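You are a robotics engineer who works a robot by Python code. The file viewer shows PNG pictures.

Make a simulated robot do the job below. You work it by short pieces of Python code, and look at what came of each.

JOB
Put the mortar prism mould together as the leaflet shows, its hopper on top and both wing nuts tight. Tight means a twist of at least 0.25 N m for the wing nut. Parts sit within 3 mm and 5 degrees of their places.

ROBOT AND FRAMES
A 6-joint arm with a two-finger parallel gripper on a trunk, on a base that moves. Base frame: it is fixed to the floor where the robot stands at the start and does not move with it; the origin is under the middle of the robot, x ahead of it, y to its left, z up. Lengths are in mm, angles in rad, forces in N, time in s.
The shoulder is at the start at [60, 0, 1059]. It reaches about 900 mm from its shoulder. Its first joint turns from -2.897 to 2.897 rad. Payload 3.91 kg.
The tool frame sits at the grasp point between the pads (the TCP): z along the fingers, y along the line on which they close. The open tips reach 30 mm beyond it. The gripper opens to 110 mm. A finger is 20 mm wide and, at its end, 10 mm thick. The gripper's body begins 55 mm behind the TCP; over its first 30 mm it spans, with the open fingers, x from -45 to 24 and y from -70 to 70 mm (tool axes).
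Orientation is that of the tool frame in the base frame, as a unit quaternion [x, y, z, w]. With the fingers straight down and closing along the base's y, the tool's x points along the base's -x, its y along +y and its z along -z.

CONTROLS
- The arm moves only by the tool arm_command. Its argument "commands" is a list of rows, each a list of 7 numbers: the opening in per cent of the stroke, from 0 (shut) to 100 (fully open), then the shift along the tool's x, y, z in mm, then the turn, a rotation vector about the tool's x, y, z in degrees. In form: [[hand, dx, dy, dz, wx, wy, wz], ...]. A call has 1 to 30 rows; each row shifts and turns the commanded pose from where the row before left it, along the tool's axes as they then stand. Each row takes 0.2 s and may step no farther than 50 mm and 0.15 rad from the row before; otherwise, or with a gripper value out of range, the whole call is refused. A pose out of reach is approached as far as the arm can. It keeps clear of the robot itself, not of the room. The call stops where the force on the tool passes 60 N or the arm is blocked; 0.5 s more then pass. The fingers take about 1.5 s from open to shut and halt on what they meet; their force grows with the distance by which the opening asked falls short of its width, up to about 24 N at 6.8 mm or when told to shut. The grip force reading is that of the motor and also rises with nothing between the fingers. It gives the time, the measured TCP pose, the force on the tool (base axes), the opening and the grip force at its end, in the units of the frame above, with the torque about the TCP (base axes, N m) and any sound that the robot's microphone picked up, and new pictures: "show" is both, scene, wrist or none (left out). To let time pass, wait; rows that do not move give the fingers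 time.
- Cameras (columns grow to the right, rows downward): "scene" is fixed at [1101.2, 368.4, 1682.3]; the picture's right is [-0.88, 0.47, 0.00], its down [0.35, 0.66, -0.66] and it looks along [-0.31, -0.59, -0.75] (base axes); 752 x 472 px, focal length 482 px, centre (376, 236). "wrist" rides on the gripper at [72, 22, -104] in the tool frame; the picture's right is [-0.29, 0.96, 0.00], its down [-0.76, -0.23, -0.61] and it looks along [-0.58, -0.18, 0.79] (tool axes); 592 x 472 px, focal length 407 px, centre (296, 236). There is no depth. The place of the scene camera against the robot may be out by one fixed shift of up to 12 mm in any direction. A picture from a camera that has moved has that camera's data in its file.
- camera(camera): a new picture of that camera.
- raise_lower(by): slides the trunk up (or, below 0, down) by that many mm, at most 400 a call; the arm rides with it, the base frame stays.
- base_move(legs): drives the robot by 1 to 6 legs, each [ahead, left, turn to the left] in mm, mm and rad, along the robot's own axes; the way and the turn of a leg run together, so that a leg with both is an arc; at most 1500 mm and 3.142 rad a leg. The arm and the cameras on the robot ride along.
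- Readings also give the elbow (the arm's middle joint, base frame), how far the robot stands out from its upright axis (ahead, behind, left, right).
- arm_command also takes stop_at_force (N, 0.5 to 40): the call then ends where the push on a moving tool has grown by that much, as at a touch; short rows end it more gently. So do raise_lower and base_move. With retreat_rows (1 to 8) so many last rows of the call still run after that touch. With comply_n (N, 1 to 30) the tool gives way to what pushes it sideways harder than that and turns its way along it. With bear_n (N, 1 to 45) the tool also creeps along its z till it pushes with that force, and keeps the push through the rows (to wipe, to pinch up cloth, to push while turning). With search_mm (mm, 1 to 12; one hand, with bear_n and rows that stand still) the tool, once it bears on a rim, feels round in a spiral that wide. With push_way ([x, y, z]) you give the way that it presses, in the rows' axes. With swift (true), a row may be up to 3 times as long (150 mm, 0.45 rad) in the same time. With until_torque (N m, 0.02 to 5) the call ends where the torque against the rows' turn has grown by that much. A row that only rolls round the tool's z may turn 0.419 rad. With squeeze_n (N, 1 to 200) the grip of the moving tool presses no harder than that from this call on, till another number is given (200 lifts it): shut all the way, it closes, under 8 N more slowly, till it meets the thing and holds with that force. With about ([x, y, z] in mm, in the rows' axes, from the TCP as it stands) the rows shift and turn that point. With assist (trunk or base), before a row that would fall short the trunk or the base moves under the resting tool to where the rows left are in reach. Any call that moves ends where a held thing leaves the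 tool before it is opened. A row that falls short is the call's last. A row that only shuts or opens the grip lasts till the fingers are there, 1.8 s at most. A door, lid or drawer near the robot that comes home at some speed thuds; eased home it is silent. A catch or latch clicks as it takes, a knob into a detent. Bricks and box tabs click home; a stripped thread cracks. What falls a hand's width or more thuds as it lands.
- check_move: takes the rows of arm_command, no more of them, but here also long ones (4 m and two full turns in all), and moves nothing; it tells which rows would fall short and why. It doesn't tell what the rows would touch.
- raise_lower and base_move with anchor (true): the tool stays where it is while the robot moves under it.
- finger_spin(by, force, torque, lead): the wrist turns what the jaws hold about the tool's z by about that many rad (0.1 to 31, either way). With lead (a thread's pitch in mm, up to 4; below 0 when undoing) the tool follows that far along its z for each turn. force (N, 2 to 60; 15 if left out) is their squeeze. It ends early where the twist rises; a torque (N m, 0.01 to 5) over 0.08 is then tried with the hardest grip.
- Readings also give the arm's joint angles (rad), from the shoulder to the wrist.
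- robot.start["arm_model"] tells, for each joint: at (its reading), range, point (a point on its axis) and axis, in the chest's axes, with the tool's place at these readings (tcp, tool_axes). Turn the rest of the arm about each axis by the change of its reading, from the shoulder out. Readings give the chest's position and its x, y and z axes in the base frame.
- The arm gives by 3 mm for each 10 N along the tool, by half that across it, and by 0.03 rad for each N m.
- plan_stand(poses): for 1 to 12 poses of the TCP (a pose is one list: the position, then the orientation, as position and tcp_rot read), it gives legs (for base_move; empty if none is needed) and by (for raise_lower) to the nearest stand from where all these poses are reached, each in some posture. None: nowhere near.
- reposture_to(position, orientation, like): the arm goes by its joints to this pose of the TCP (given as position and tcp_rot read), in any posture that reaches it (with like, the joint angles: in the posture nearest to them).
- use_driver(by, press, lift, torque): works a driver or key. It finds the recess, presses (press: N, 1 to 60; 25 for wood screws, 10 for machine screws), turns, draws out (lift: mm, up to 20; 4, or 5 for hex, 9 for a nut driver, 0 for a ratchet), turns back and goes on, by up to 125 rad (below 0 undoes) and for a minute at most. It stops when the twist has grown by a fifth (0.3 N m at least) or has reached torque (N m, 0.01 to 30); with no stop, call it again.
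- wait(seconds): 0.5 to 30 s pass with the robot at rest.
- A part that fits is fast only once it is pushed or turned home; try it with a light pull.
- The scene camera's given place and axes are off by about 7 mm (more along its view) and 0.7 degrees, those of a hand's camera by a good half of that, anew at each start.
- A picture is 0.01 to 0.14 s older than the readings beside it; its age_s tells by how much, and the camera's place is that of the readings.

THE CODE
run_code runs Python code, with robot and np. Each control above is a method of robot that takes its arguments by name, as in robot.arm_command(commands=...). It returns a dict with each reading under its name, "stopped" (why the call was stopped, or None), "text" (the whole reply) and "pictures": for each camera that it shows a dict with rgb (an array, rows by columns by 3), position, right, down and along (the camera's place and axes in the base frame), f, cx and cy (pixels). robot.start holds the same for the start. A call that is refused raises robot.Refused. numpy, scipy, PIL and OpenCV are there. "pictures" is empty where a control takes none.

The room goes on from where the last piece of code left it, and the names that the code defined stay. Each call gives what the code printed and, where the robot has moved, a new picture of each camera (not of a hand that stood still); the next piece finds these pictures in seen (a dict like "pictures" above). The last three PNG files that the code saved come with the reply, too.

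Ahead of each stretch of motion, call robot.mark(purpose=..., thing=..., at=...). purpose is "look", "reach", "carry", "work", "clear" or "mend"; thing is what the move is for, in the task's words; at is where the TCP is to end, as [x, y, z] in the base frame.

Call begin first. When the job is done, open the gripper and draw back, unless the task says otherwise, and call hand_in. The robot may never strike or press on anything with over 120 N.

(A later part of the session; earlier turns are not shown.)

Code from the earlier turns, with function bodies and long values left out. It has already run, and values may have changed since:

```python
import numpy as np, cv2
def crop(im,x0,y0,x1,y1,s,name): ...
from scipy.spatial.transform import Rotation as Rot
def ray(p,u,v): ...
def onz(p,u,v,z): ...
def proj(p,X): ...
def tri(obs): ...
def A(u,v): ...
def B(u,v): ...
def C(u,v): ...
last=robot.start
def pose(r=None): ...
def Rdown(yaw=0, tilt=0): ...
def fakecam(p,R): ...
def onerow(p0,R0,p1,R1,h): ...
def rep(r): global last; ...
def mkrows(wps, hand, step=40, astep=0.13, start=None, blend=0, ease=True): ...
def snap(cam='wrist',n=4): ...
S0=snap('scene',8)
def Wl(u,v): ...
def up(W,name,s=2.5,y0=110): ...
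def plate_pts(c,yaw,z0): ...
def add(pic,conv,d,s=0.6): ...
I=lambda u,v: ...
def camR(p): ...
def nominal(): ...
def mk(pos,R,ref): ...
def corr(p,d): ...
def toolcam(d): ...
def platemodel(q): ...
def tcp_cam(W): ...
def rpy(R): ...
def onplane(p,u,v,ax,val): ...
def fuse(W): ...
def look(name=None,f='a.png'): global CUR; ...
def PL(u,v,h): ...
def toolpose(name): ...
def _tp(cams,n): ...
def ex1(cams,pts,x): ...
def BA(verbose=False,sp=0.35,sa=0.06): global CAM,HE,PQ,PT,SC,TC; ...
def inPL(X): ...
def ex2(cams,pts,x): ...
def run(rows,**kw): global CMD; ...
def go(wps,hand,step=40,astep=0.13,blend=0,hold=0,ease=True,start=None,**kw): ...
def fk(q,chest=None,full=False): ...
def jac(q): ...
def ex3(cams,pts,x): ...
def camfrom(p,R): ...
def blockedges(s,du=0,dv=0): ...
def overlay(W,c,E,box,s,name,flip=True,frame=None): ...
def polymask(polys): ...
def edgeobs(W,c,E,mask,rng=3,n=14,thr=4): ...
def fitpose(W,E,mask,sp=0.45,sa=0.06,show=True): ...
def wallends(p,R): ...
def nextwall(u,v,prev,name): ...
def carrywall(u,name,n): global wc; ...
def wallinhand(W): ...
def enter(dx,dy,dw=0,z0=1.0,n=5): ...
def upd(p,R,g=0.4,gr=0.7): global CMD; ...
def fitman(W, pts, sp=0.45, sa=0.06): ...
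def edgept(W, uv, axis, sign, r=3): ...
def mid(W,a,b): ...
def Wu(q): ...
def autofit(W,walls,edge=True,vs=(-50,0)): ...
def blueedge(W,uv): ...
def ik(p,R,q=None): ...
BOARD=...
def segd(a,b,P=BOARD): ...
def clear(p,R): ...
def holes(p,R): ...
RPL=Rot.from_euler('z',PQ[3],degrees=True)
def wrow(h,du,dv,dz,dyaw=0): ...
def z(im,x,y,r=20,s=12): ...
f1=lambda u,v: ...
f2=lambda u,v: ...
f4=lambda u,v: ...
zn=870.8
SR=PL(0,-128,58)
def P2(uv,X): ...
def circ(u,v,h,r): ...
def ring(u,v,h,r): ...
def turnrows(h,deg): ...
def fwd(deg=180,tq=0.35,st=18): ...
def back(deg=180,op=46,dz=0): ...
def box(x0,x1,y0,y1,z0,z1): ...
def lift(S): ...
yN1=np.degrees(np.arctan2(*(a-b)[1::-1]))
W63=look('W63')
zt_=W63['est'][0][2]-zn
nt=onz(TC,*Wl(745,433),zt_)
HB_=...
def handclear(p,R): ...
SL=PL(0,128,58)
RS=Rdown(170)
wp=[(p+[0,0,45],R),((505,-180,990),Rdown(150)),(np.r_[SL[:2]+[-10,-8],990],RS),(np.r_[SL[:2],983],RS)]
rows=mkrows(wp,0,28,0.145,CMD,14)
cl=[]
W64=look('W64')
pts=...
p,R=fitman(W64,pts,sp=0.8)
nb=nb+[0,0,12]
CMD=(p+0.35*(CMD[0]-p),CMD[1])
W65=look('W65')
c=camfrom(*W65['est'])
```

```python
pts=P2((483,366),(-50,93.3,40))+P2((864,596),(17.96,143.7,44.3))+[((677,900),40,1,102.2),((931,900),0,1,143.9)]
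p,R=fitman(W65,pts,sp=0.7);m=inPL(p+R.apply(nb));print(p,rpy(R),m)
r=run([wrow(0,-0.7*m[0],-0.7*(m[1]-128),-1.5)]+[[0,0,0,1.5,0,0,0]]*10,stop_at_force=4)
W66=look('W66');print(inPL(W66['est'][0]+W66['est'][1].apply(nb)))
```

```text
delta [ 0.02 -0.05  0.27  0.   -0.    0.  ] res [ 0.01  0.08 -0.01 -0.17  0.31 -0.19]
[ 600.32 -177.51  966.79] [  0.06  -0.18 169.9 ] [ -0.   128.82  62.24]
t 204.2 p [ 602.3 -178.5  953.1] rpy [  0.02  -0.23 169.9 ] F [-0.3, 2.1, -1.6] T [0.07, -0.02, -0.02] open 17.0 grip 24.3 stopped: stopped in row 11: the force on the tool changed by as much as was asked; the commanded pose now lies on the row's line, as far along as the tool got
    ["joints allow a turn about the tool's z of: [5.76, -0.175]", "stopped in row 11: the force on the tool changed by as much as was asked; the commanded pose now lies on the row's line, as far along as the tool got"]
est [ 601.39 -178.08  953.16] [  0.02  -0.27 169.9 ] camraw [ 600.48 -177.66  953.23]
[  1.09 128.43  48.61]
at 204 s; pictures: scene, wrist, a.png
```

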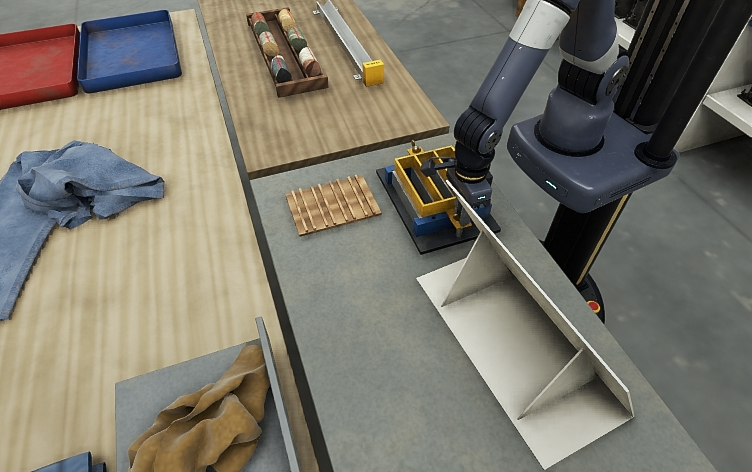

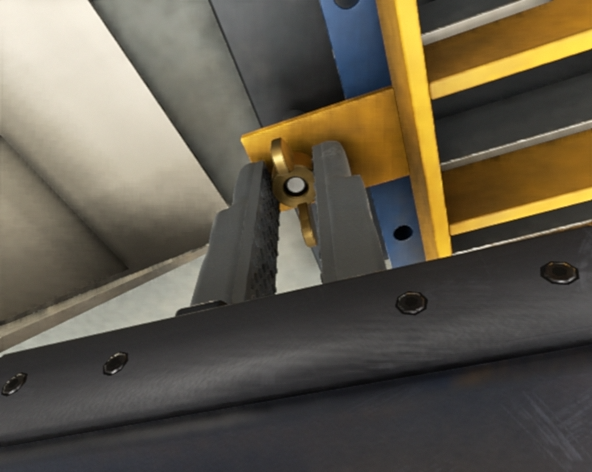

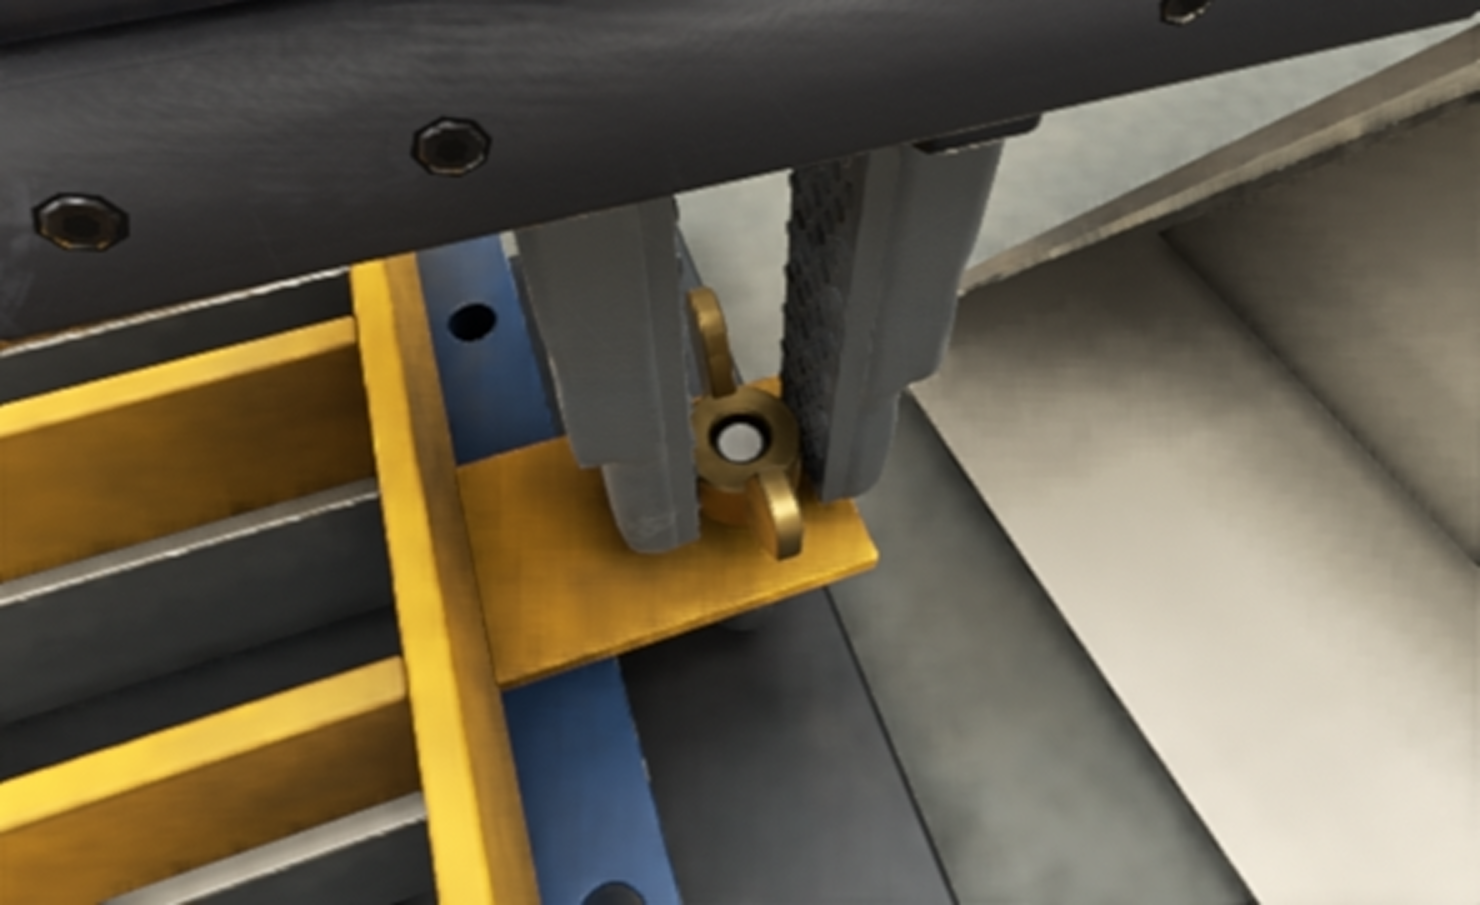

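```python
robot.mark(purpose='work',thing='second wing nut',at=[600.6,-178.2,949.5])
r=run([wrow(0,-0.1,0.3,0,-6)]+[[0,0,0,0,0,0,12]]*17,bear_n=2.5,until_torque=0.2)
W67=look('W67');print(inPL(W67['est'][0]+W67['est'][1].apply(nb)),r['joint angles'])
def standshift(S):
    a=cv2.cvtColor(S0['rgb'],cv2.COLOR_RGB2GRAY).astype(np.float32);b=cv2.cvtColor(S['rgb'],cv2.COLOR_RGB2GRAY).astype(np.float32);o=[]
    for (x0,y0) in[(405,262),(525,438)]:
        wm=np.eye(2,3,dtype=np.float32);_,wm=cv2.findTransformECC(a[y0:y0+34,x0:x0+40],b[y0:y0+34,x0:x0+40],wm,cv2.MOTION_TRANSLATION,(3,100,1e-5),None,3);o.append(wm[:,2])
    return np.array(o).ravel()
print(standshift(snap('scene')))
```

```text
t 208.3 p [ 598.7 -177.3  952.4] rpy [ -0.08   0.22 -40.35] F [-1.6, 3.8, 0.7] T [0.05, 0.03, 0.05] open 17.0 grip 24.0 stopped: None
    ["joints allow a turn about the tool's z of: [2.094, -3.84]"]
est [ 599.97 -177.93  952.16] [ -0.03   0.15 -40.38] camraw [ 601.24 -178.56  951.93]
[ -0.89 128.23  47.62] [-0.204, 0.651, 0.0, 1.888, 0.005, 0.606, 0.906]
[-0.01  0.06 -0.01  0.  ]
at 208 s; pictures: scene, wrist, a.png
```

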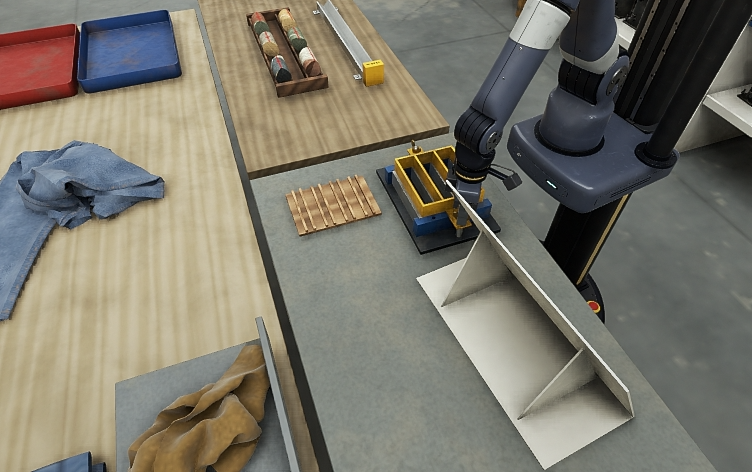

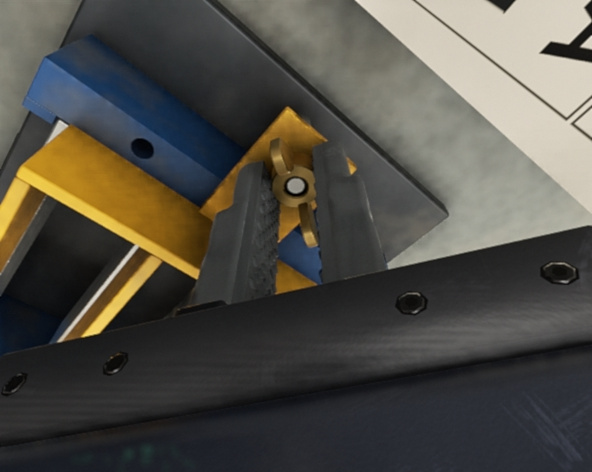

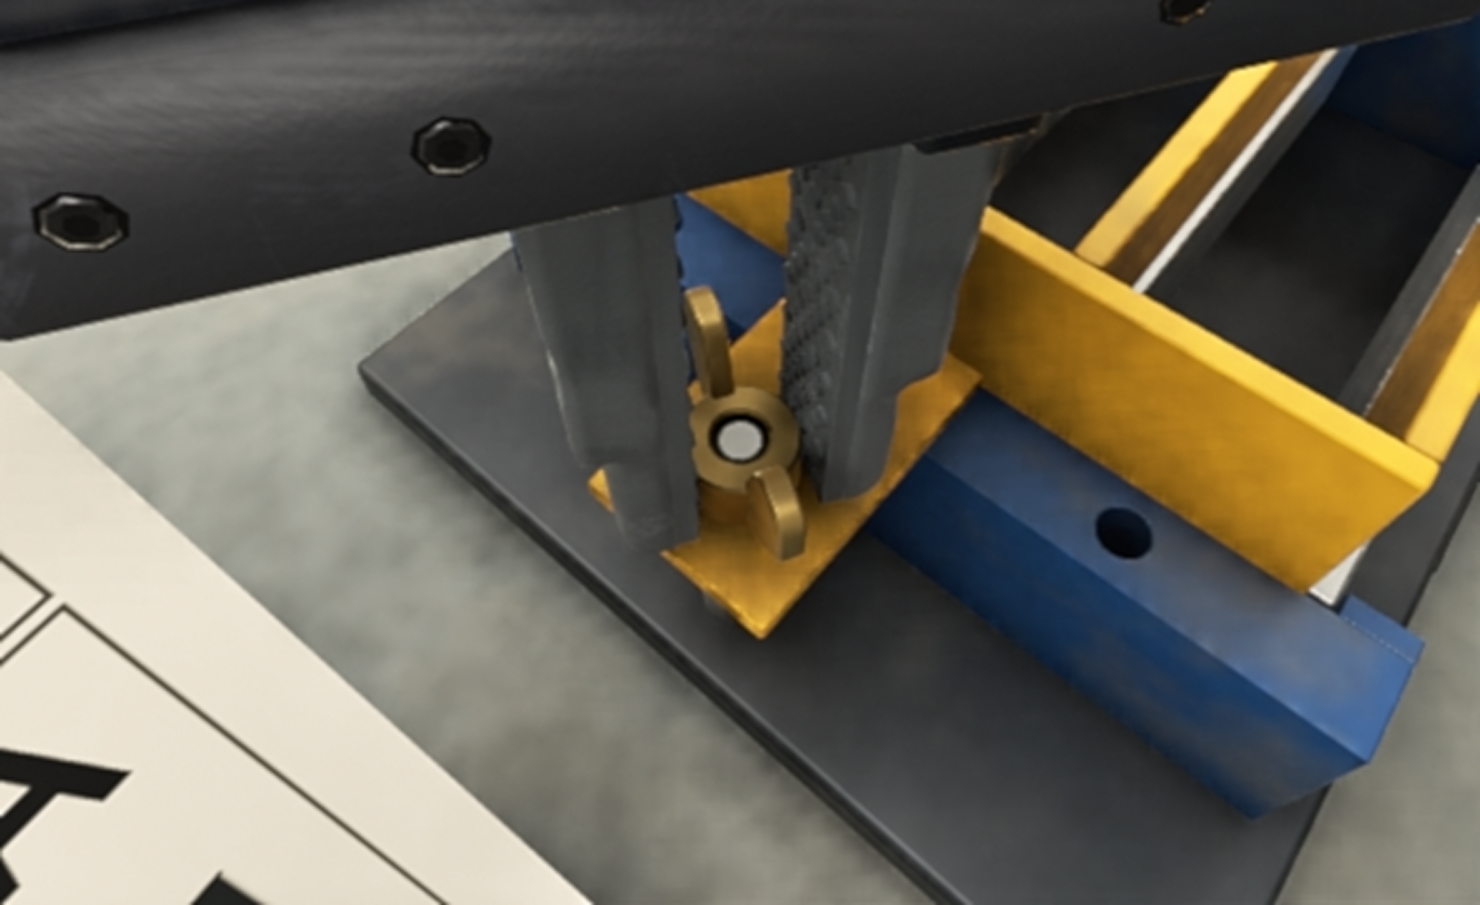

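```python
def back2(deg=180,op=46,dz=0.4):
    F=np.array(last['ft_force'])*[1,1,0]
    r=run([[op,0,0,0,0,0,0]])
    assert r['opening']>48 and not r['stopped']
    d=pose()[1].inv().apply(0.1*F)+[0,0,dz if r['position'][2]>949.5 else 0]
    r=run([[op,*d.tolist(),0,0,-8]]+turnrows(op,-(deg-8)))
    assert not r['stopped']
    return r
tot=210
for i in range(6):
    back2()
    r=fwd(180,0.2,22.5);tot+=180
    print('--- total',tot,standshift(snap('scene',2)))
    if r['stopped'] or abs(r['wrist_torque'][2])>0.1 or np.hypot(*r['ft_force'][:2])>7 or r['opening']<16.3: break
W68=look('W68')
```

```text
t 209.9 p [ 598.9 -177.7  951.9] rpy [ -0.15   0.07 -40.35] F [0.5, 0.1, -0.2] T [-0.02, 0.01, 0.0] open 51.0 grip 0.1 stopped: None
    ['mean force: [0.15, 0.23, 0.5]', "joints allow a turn about the tool's z of: [2.094, -3.84]"]
t 212.3 p [ 601.2 -177.   950.9] rpy [ -0.08   0.22 139.87] F [-0.1, -0.6, 0.6] T [-0.04, -0.01, -0.01] open 51.0 grip 0.0 stopped: None
    ["joints allow a turn about the tool's z of: [5.236, -0.698]"]
t 213.8 p [ 599.4 -178.6  951. ] rpy [ -0.15   0.07 139.76] F [0.3, -4.3, 2.0] T [-0.03, -0.02, 0.02] open 17.1 grip 23.7 stopped: None
    ['mean force: [0.37, -0.79, 0.06]', "joints allow a turn about the tool's z of: [5.236, -0.698]"]
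t 215.9 p [ 599.5 -176.6  950.1] rpy [ -0.14  -0.29 -39.99] F [0.2, -4.2, -0.6] T [-0.05, -0.05, 0.07] open 17.1 grip 24.0 stopped: None
    ["joints allow a turn about the tool's z of: [2.094, -3.84]"]
--- total 390 [-0.01  0.06  0.01  0.01]
t 217.0 p [ 600.2 -178.3  951.2] rpy [ -0.07  -0.15 -40.13] F [-0.1, 0.4, 0.8] T [0.02, -0.02, -0.02] open 50.9 grip 0.2 stopped: None
    ['mean force: [-0.02, -0.32, -0.49]', "joints allow a turn about the tool's z of: [2.094, -3.84]"]
t 219.2 p [ 600.6 -177.2  951.9] rpy [  0.08  -0.22 140.12] F [0.3, 0.0, 0.4] T [-0.01, -0.01, 0.01] open 50.9 grip 0.1 stopped: None
    ["joints allow a turn about the tool's z of: [5.236, -0.698]"]
t 220.2 p [ 599.6 -177.3  951.1] rpy [ -0.14  -0.29 140.12] F [-1.1, -0.6, -0.1] T [0.0, 0.0, 0.02] open 17.1 grip 24.4 stopped: None
    ['mean force: [-0.06, -0.24, -0.15]', "joints allow a turn about the tool's z of: [5.236, -0.698]"]
t 222.3 p [ 600.9 -178.8  950.2] rpy [  0.16  -0.43 -40.24] F [4.0, -3.1, 0.3] T [-0.19, -0.05, -0.01] open 16.9 grip 24.2 stopped: None
    ["joints allow a turn about the tool's z of: [2.094, -3.84]"]
--- total 570 [-0.01  0.05 -0.   -0.  ]
t 223.8 p [ 599.5 -177.7  950.3] rpy [  0.12  -0.32 -40.6 ] F [0.5, -0.4, -0.4] T [0.04, 0.01, -0.01] open 50.7 grip 0.0 stopped: None
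    ['mean force: [0.12, 0.53, -0.41]', "joints allow a turn about the tool's z of: [2.094, -3.84]"]
t 226.1 p [ 600.8 -178.7  950.8] rpy [  0.     0.   140.38] F [0.3, -0.5, -0.2] T [0.01, -0.03, -0.02] open 50.7 grip 0.1 stopped: None
    ["joints allow a turn about the tool's z of: [5.236, -0.698]"]
t 227.0 p [ 600.3 -178.4  951.5] rpy [ -0.24  -0.33 140.01] F [-1.9, 0.6, 0.6] T [0.03, 0.03, -0.01] open 17.0 grip 24.3 stopped: None
    ['mean force: [-0.64, 0.15, -0.01]', "joints allow a turn about the tool's z of: [5.236, -0.698]"]
t 229.1 p [ 600.2 -177.5  949.6] rpy [  0.04  -0.11 -39.99] F [2.0, -0.8, 0.9] T [0.02, -0.01, -0.01] open 16.6 grip 23.8 stopped: None
    ["joints allow a turn about the tool's z of: [2.094, -3.84]"]
--- total 750 [-0.02  0.06 -0.    0.  ]
t 229.8 p [ 599.  -177.6  950.3] rpy [  0.04  -0.11 -40.13] F [0.6, 0.8, 0.0] T [0.0, -0.02, 0.03] open 50.7 grip 0.1 stopped: None
    ['mean force: [0.93, 0.03, -0.3]', "joints allow a turn about the tool's z of: [2.094, -3.84]"]
t 232.1 p [ 601.3 -177.9  949.9] rpy [ -0.03  -0.25 140.12] F [0.2, -0.4, 0.4] T [0.0, 0.07, 0.0] open 50.7 grip 0.1 stopped: None
    ["joints allow a turn about the tool's z of: [5.236, -0.698]"]
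t 233.0 p [ 600.9 -178.2  949.9] rpy [  0.08  -0.22 140.23] F [1.5, -0.2, -0.3] T [0.01, 0.01, -0.02] open 17.0 grip 24.2 stopped: None
    ['mean force: [0.38, -0.02, 0.29]', "joints allow a turn about the tool's z of: [5.236, -0.698]"]
t 235.2 p [ 599.7 -178.4  949.9] rpy [ -0.08   0.22 -39.99] F [-3.2, 2.8, 0.5] T [0.07, 0.03, 0.07] open 17.1 grip 24.2 stopped: None
    ["joints allow a turn about the tool's z of: [2.094, -3.84]"]
--- total 930 [-0.01  0.06 -0.    0.01]
t 236.8 p [ 600.  -178.7  949.4] rpy [ -0.12   0.32 -40.13] F [-0.2, -0.1, 0.6] T [0.0, 0.03, -0.03] open 50.8 grip 0.1 stopped: None
    ['mean force: [-0.11, 0.06, 0.52]', "joints allow a turn about the tool's z of: [2.094, -3.84]"]
t 239.0 p [ 599.4 -177.2  950. ] rpy [  0.08  -0.22 140.12] F [0.2, 0.1, -0.3] T [-0.01, 0.04, 0.01] open 50.8 grip 0.0 stopped: None
    ["joints allow a turn about the tool's z of: [5.236, -0.698]"]
t 239.9 p [ 599.2 -177.4  950. ] rpy [ -0.24  -0.33 140.01] F [-0.7, -0.8, -0.5] T [0.0, -0.01, -0.03] open 16.8 grip 22.9 stopped: None
    ['mean force: [-0.25, -0.6, 0.01]', "joints allow a turn about the tool's z of: [5.236, -0.698]"]
t 242.1 p [ 600.1 -177.5  949. ] rpy [ -0.11  -0.04 -40.24] F [1.7, -5.1, 0.4] T [-0.11, -0.13, 0.09] open 16.8 grip 24.9 stopped: None
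    ["joints allow a turn about the tool's z of: [2.094, -3.84]"]
--- total 1110 [-0.02  0.03 -0.01 -0.  ]
t 243.7 p [ 599.6 -177.8  949.1] rpy [  0.04  -0.11 -40.71] F [0.2, 0.4, -0.2] T [0.02, 0.02, 0.02] open 50.9 grip 0.0 stopped: None
    ['mean force: [0.16, 0.02, -0.15]', "joints allow a turn about the tool's z of: [2.094, -3.84]"]
t 245.8 p [ 601.1 -178.3  950.1] rpy [  0.15  -0.07 140.12] F [-0.6, -0.6, -0.4] T [0.01, 0.01, 0.01] open 50.9 grip 0.0 stopped: None
    ["joints allow a turn about the tool's z of: [5.236, -0.698]"]
t 246.8 p [ 600.9 -178.1  949.9] rpy [ -0.28  -0.22 140.12] F [-1.0, 1.4, -0.8] T [-0.02, -0.03, 0.01] open 16.8 grip 24.3 stopped: None
    ['mean force: [-0.21, 0.46, 0.34]', "joints allow a turn about the tool's z of: [5.236, -0.698]"]
t 249.0 p [ 600.8 -177.8  949.4] rpy [ -0.04   0.11 -39.99] F [-0.9, -0.6, 0.0] T [0.06, -0.04, 0.01] open 16.8 grip 24.0 stopped: None
    ["joints allow a turn about the tool's z of: [2.094, -3.84]"]
--- total 1290 [-0.01  0.06  0.   -0.  ]
est [ 600.1  -177.72  949.08] [  0.04   0.02 -40.04] camraw [ 599.41 -177.65  948.76]
at 249 s; pictures: scene, wrist, a.png
```

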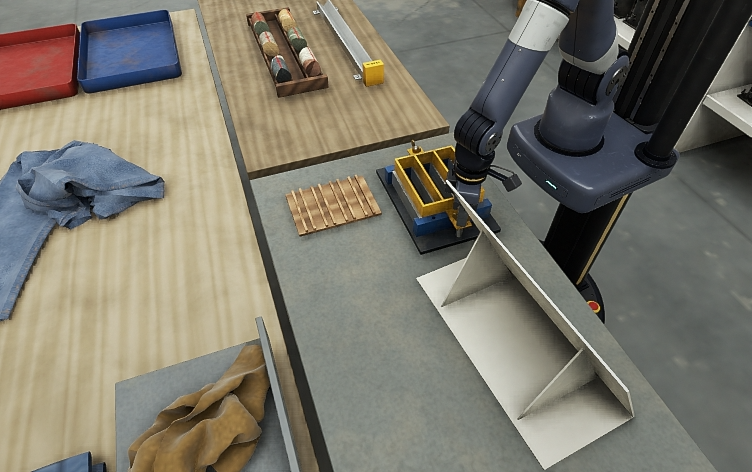

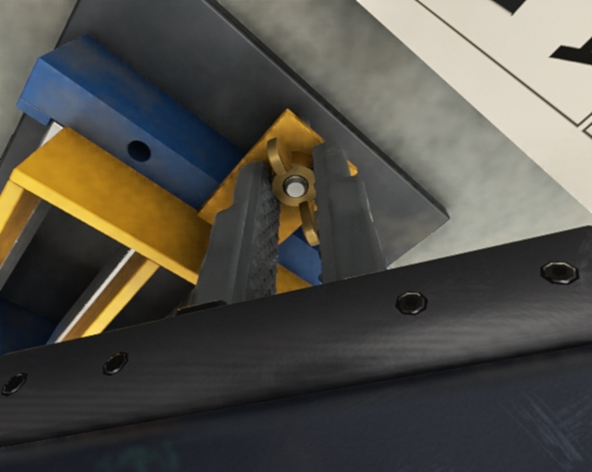

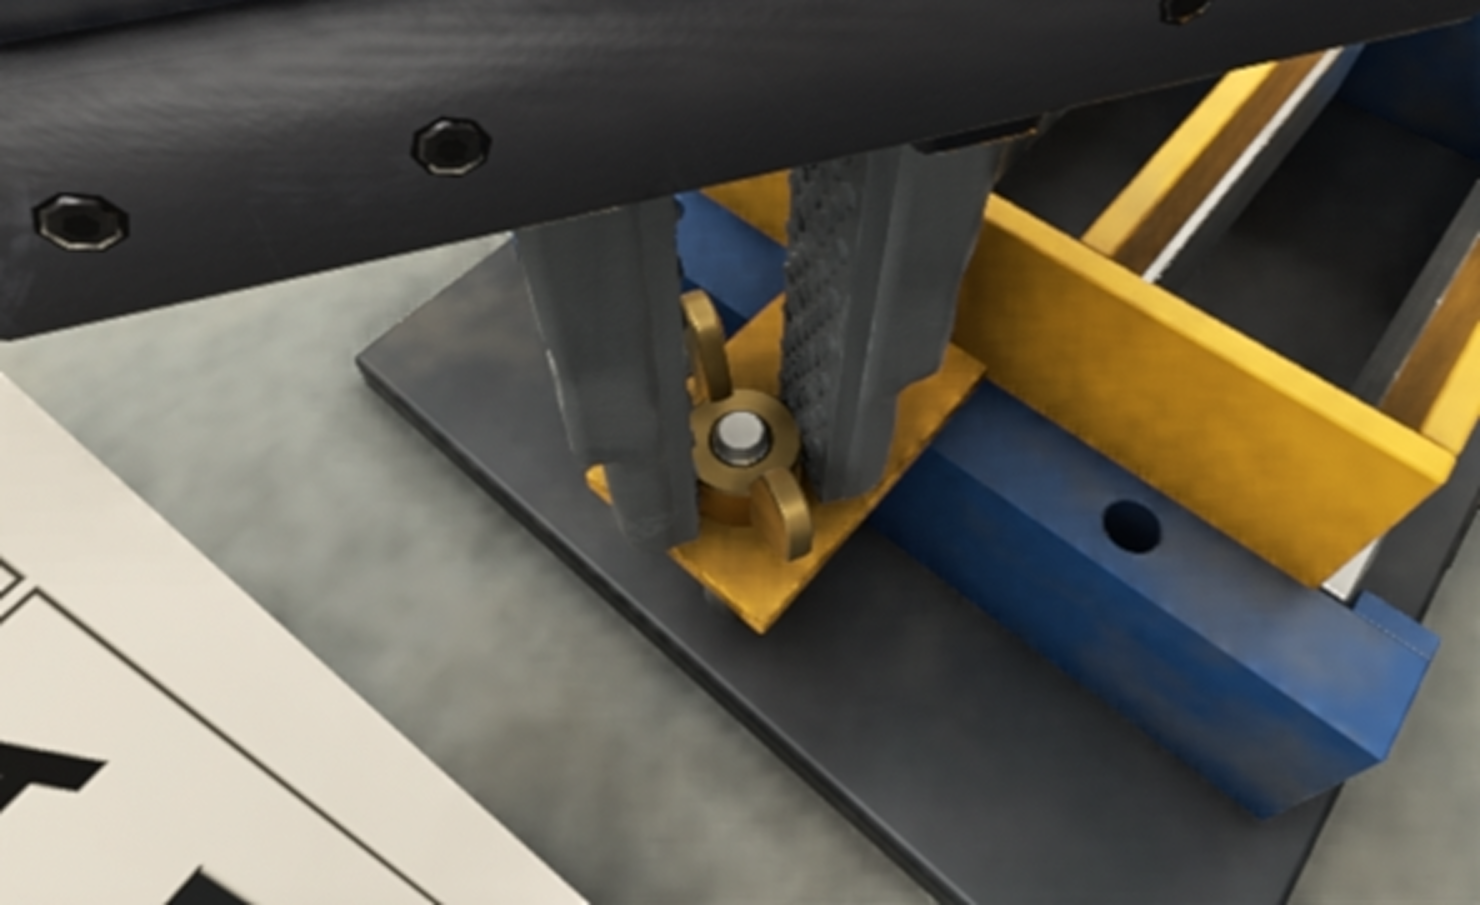

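```python
for i in range(2):
    back2()
    r=fwd(180,0.38,12);tot+=180
    print('--- total',tot,standshift(snap('scene',2)))
    if r['stopped'] or abs(r['wrist_torque'][2])>0.1 or np.hypot(*r['ft_force'][:2])>7 or r['opening']<16.3: break
W69=look('W69');crop(snap('scene',8)['rgb'],370,120,520,260,7,'b.png')
```

```text
t 249.7 p [ 600.2 -177.2  950.2] rpy [ -0.04   0.11 -39.99] F [-0.2, -0.7, 0.4] T [0.01, -0.01, 0.01] open 50.9 grip 0.0 stopped: None
    ['mean force: [-0.6, -0.12, -0.72]', "joints allow a turn about the tool's z of: [2.094, -3.84]"]
t 252.0 p [ 599.6 -179.6  950.3] rpy [ -0.07  -0.15 140.48] F [-0.4, 0.3, 0.9] T [-0.01, 0.0, -0.03] open 50.9 grip 0.0 stopped: None
    ["joints allow a turn about the tool's z of: [5.236, -0.698]"]
t 252.9 p [ 601.9 -178.7  950.1] rpy [ -0.32  -0.12 139.87] F [-1.0, 1.0, 1.0] T [0.07, -0.01, -0.01] open 16.7 grip 23.4 stopped: None
    ['mean force: [-0.12, 0.76, 0.24]', "joints allow a turn about the tool's z of: [5.236, -0.698]"]
t 256.3 p [ 601.4 -178.2  949.6] rpy [  0.15  -0.07 -39.77] F [-0.4, 1.3, -0.4] T [0.01, -0.02, 0.15] open 16.1 grip 23.7 stopped: None
    ["joints allow a turn about the tool's z of: [2.094, -3.84]"]
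--- total 1470 [-0.02  0.06  0.   -0.  ]
est [ 600.73 -178.34  949.43] [  0.13  -0.09 -39.78] camraw [ 600.07 -178.48  949.25]
at 256 s; pictures: scene, wrist, a.png, b.png
```

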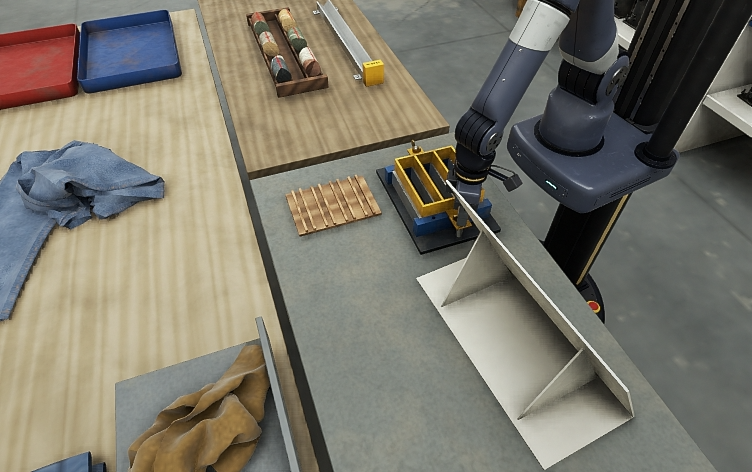

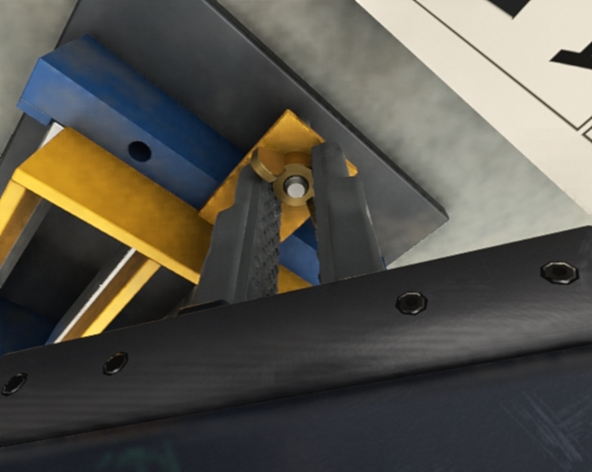

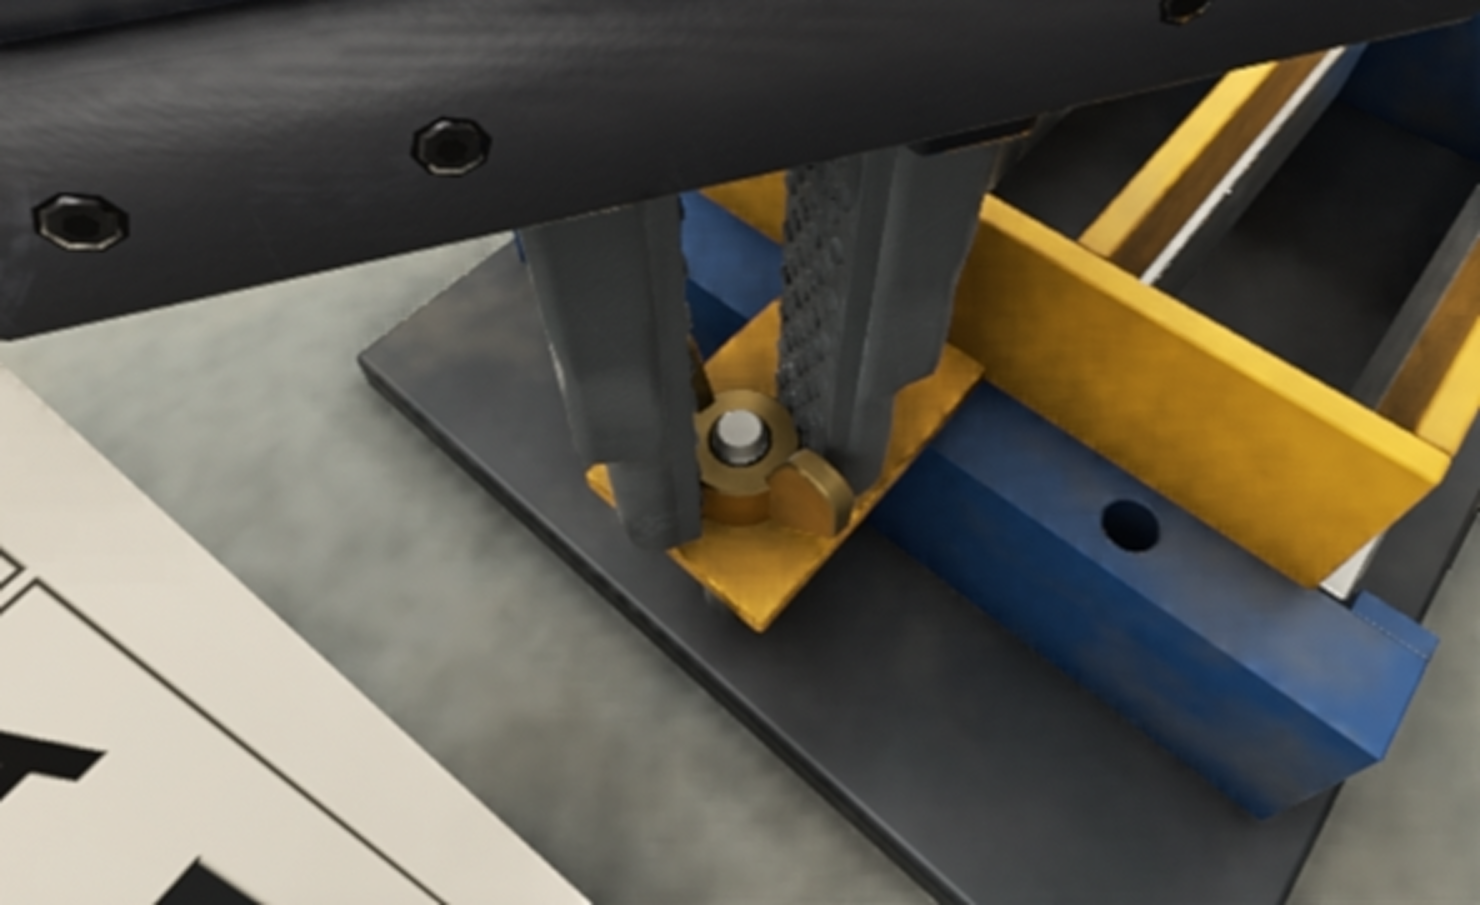

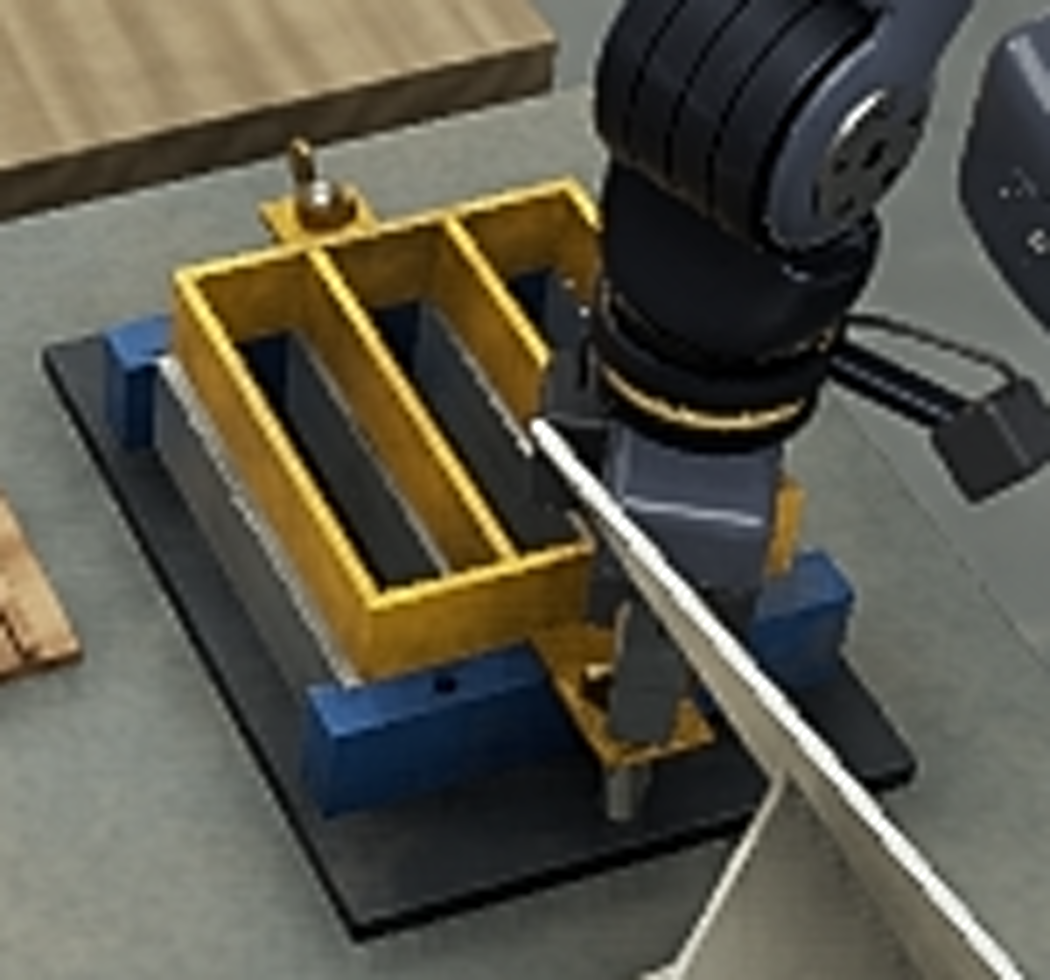

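```python
r=run([[0,0,0,0,0,0,3]]*8,until_torque=0.27)
W70=look('W70')
```

```text
t 260.0 p [ 599.6 -177.8  949.5] rpy [  0.1    0.06 -62.01] F [-1.4, 1.1, 2.8] T [0.03, 0.01, 0.0] open 16.7 grip 24.3 stopped: stopped in row 8: the torque grew by the amount asked; the commanded pose is now the measured one
    ["joints allow a turn about the tool's z of: [1.745, -4.189]", 'stopped in row 8: the torque grew by the amount asked; the commanded pose is now the measured one']
est [ 599.68 -177.32  949.39] [  0.04   0.01 -62.03] camraw [ 599.77 -176.85  949.28]
at 260 s; pictures: scene, wrist, a.png
```

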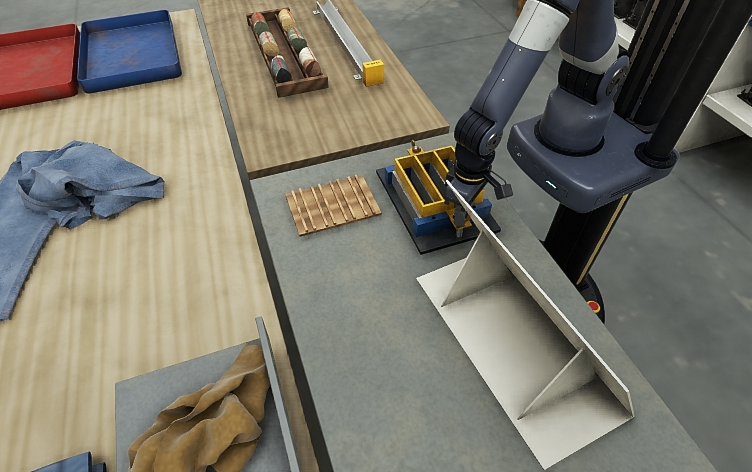

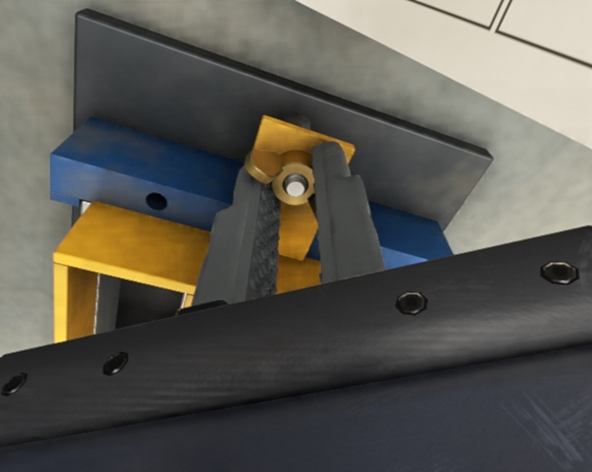

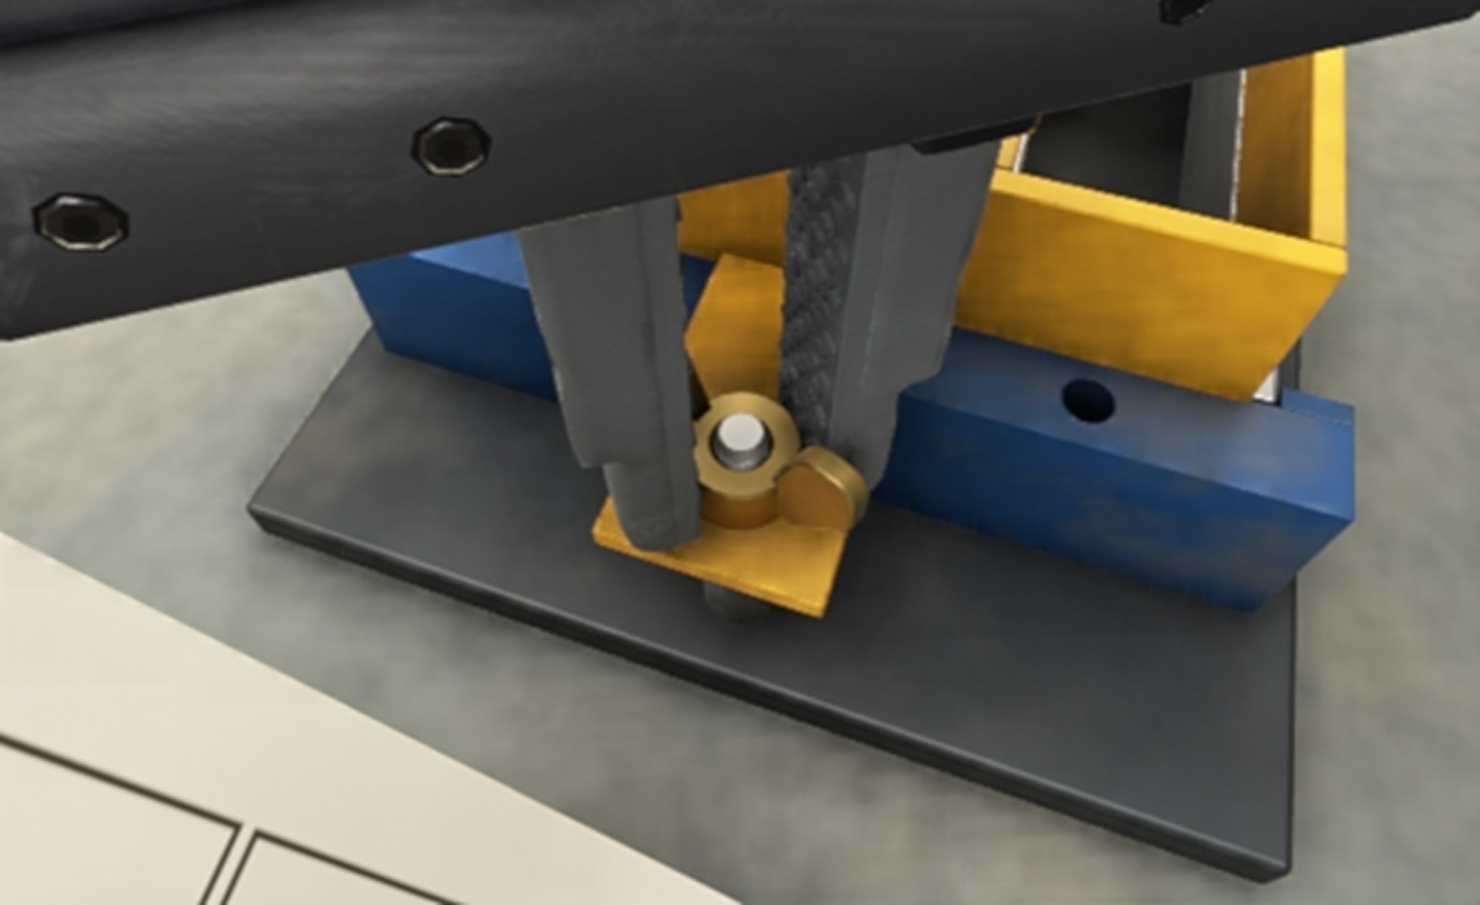

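```python
def snug(goal=0.42,n=5,st=1.3):
    for i in range(n):
        r=run([[0,0,0,0,0,0,st]])
        if r['wrist_torque'][2]>=goal: break
    return r
r=snug()
W71=look('W71')
```

```text
t 260.5 p [ 599.7 -177.8  949.5] rpy [  0.     0.   -62.36] F [1.2, -0.1, 1.3] T [-0.02, -0.02, 0.37] open 16.7 grip 24.1 stopped: None
    ["joints allow a turn about the tool's z of: [1.571, -4.189]"]
t 261.0 p [ 599.7 -177.8  949.5] rpy [  0.    0.  -63.7] F [-0.5, 0.9, 1.6] T [-0.01, 0.02, 0.43] open 16.8 grip 24.2 stopped: None
    ["joints allow a turn about the tool's z of: [1.571, -4.363]"]
est [ 600.06 -177.55  949.41] [  0.    -0.03 -63.7 ] camraw [ 600.42 -177.3   949.31]
at 261 s; pictures: scene, wrist, a.png
```

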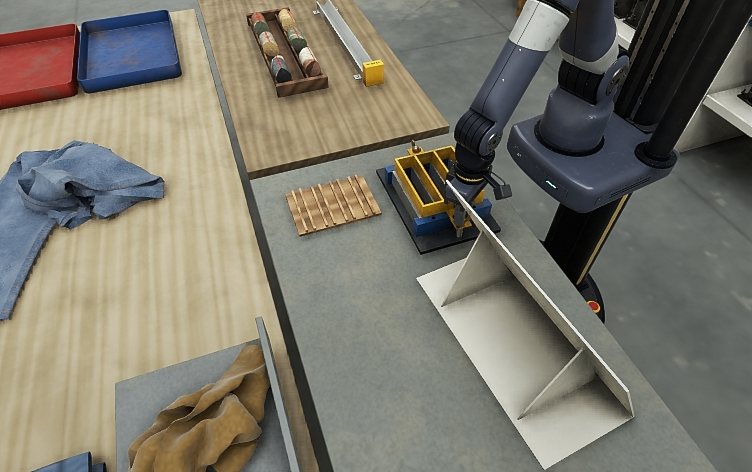

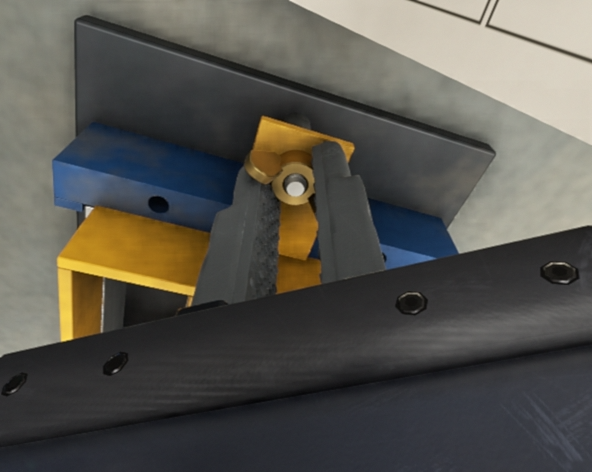

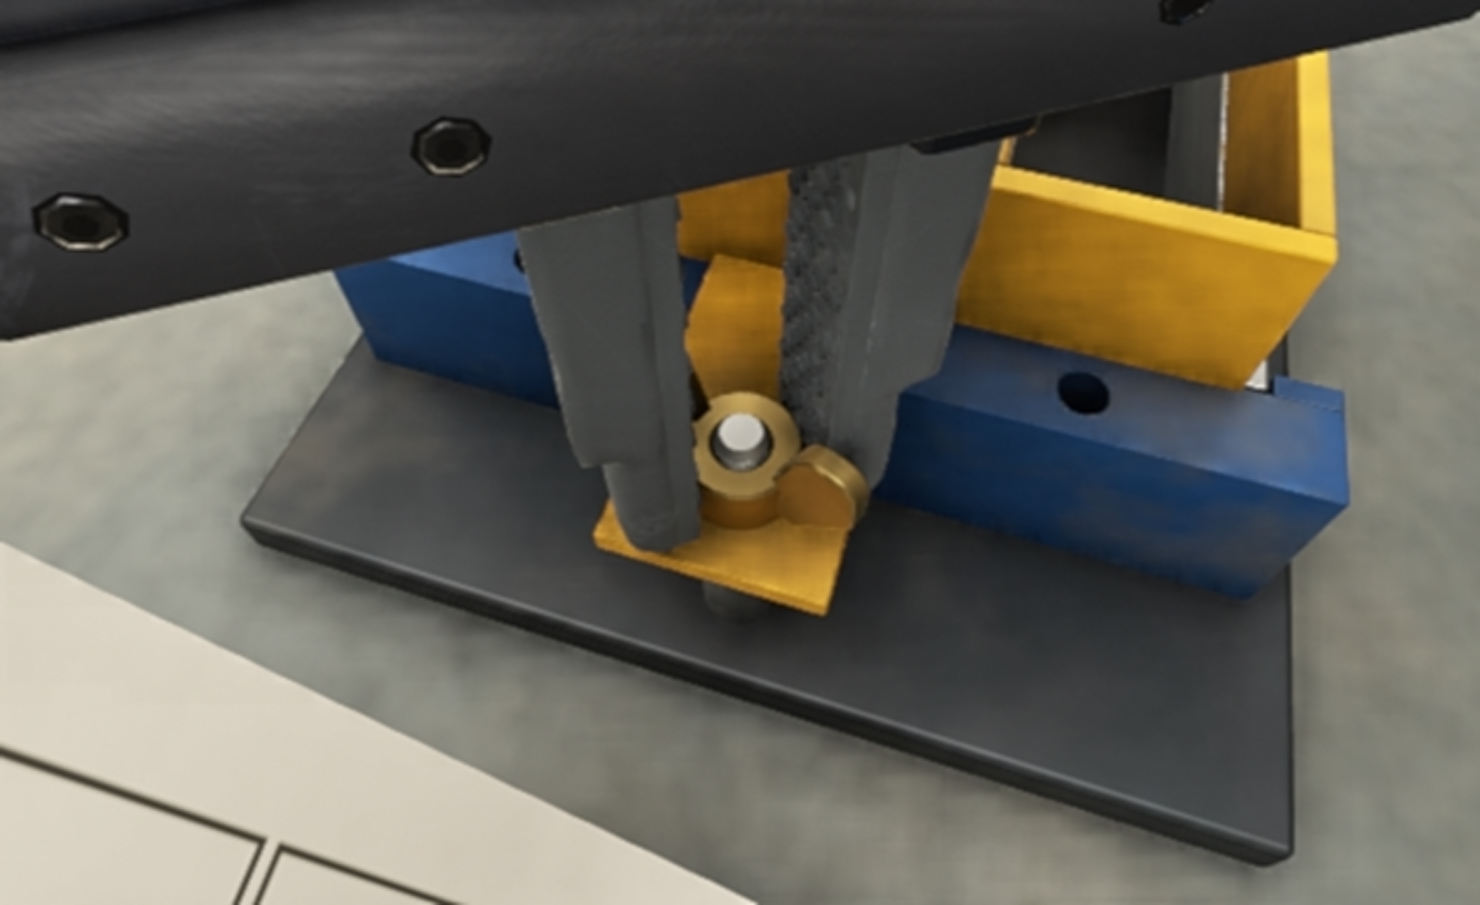

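```python
r=snug(0.49,3,1.5)
print(rep(robot.wait(seconds=0.5))['wrist_torque'])
robot.mark(purpose='clear',thing='second wing nut',at=[600,-178,1005])
run([[38,0,0,0,0,0,0]])
W72=look('W72','b.png');CMD=pose();upd(*W72['est'],g=0.4,gr=0.5)
p,R=CMD
robot.mark(purpose='reach',thing='first wing nut',at=[*SR[:2],949])
R1=Rdown(yN1-22)
wp=[(np.r_[p[:2],1003],R),(np.r_[p[:2]+[-5,-40],1003],Rdown(-55)),(np.r_[SR[:2],1003],R1),(np.r_[SR[:2],975],R1)]
rows=mkrows(wp,38,28,0.145,CMD,12);cl=[]
for w in rows:
    p=p+R.apply(w[1:4]);R=R*Rot.from_rotvec(np.radians(w[4:7]));cl.append(handclear(p,R))
print(np.min(cl,0),len(rows));assert np.min(cl)>8
go(wp,38,step=28,astep=0.145,blend=12,hold=1)
W73=look('W73');upd(*W73['est'],g=0,gr=0.3)
```

```text
t 261.4 p [ 599.7 -177.8  949.5] rpy [ -0.16   0.04 -65.  ] F [0.6, 0.5, 1.9] T [-0.02, -0.09, 0.51] open 16.8 grip 23.7 stopped: None
    ["joints allow a turn about the tool's z of: [1.571, -4.363]"]
t 261.9 p [ 599.7 -177.8  949.5] rpy [ -0.1   -0.06 -65.19] F [1.0, -0.6, -0.4] T [0.06, 0.15, 0.29] open 16.8 grip 23.6 stopped: None
    ['mean force: [-0.32, 0.88, 1.76]']
[0.06, 0.15, 0.29]
t 262.6 p [ 599.9 -178.2  949. ] rpy [ -0.19  -0.12 -66.08] F [0.4, -0.5, -0.1] T [0.0, -0.04, -0.02] open 41.8 grip 0.0 stopped: None
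    ['mean force: [-0.23, 0.19, 0.08]', "joints allow a turn about the tool's z of: [1.571, -4.363]"]
est [ 599.62 -178.83  948.56] [ -0.15  -0.05 -66.19] camraw [ 599.33 -179.45  948.13]
actual-cmd [-0.28 -0.63 -0.44] [ 0.09 -0.01 -0.12]
[12.42 72.6  28.05 29.74 37.46] 20
t 267.0 p [ 565.8 -430.5  973.5] rpy [ 0.01 -0.41 65.35] F [0.5, -1.2, -0.5] T [-0.03, 0.0, 0.01] open 41.8 grip 0.0 stopped: None
    ["joints allow a turn about the tool's z of: [4.538, -1.222]"]
est [ 565.12 -430.62  974.26] [-0.02 -0.41 65.3 ] camraw [ 564.44 -430.75  975.01]
actual-cmd [ 1.07  0.98 -0.74] [ 0.37 -0.19  0.25]
at 267 s; pictures: scene, wrist, b.png, a.png
```

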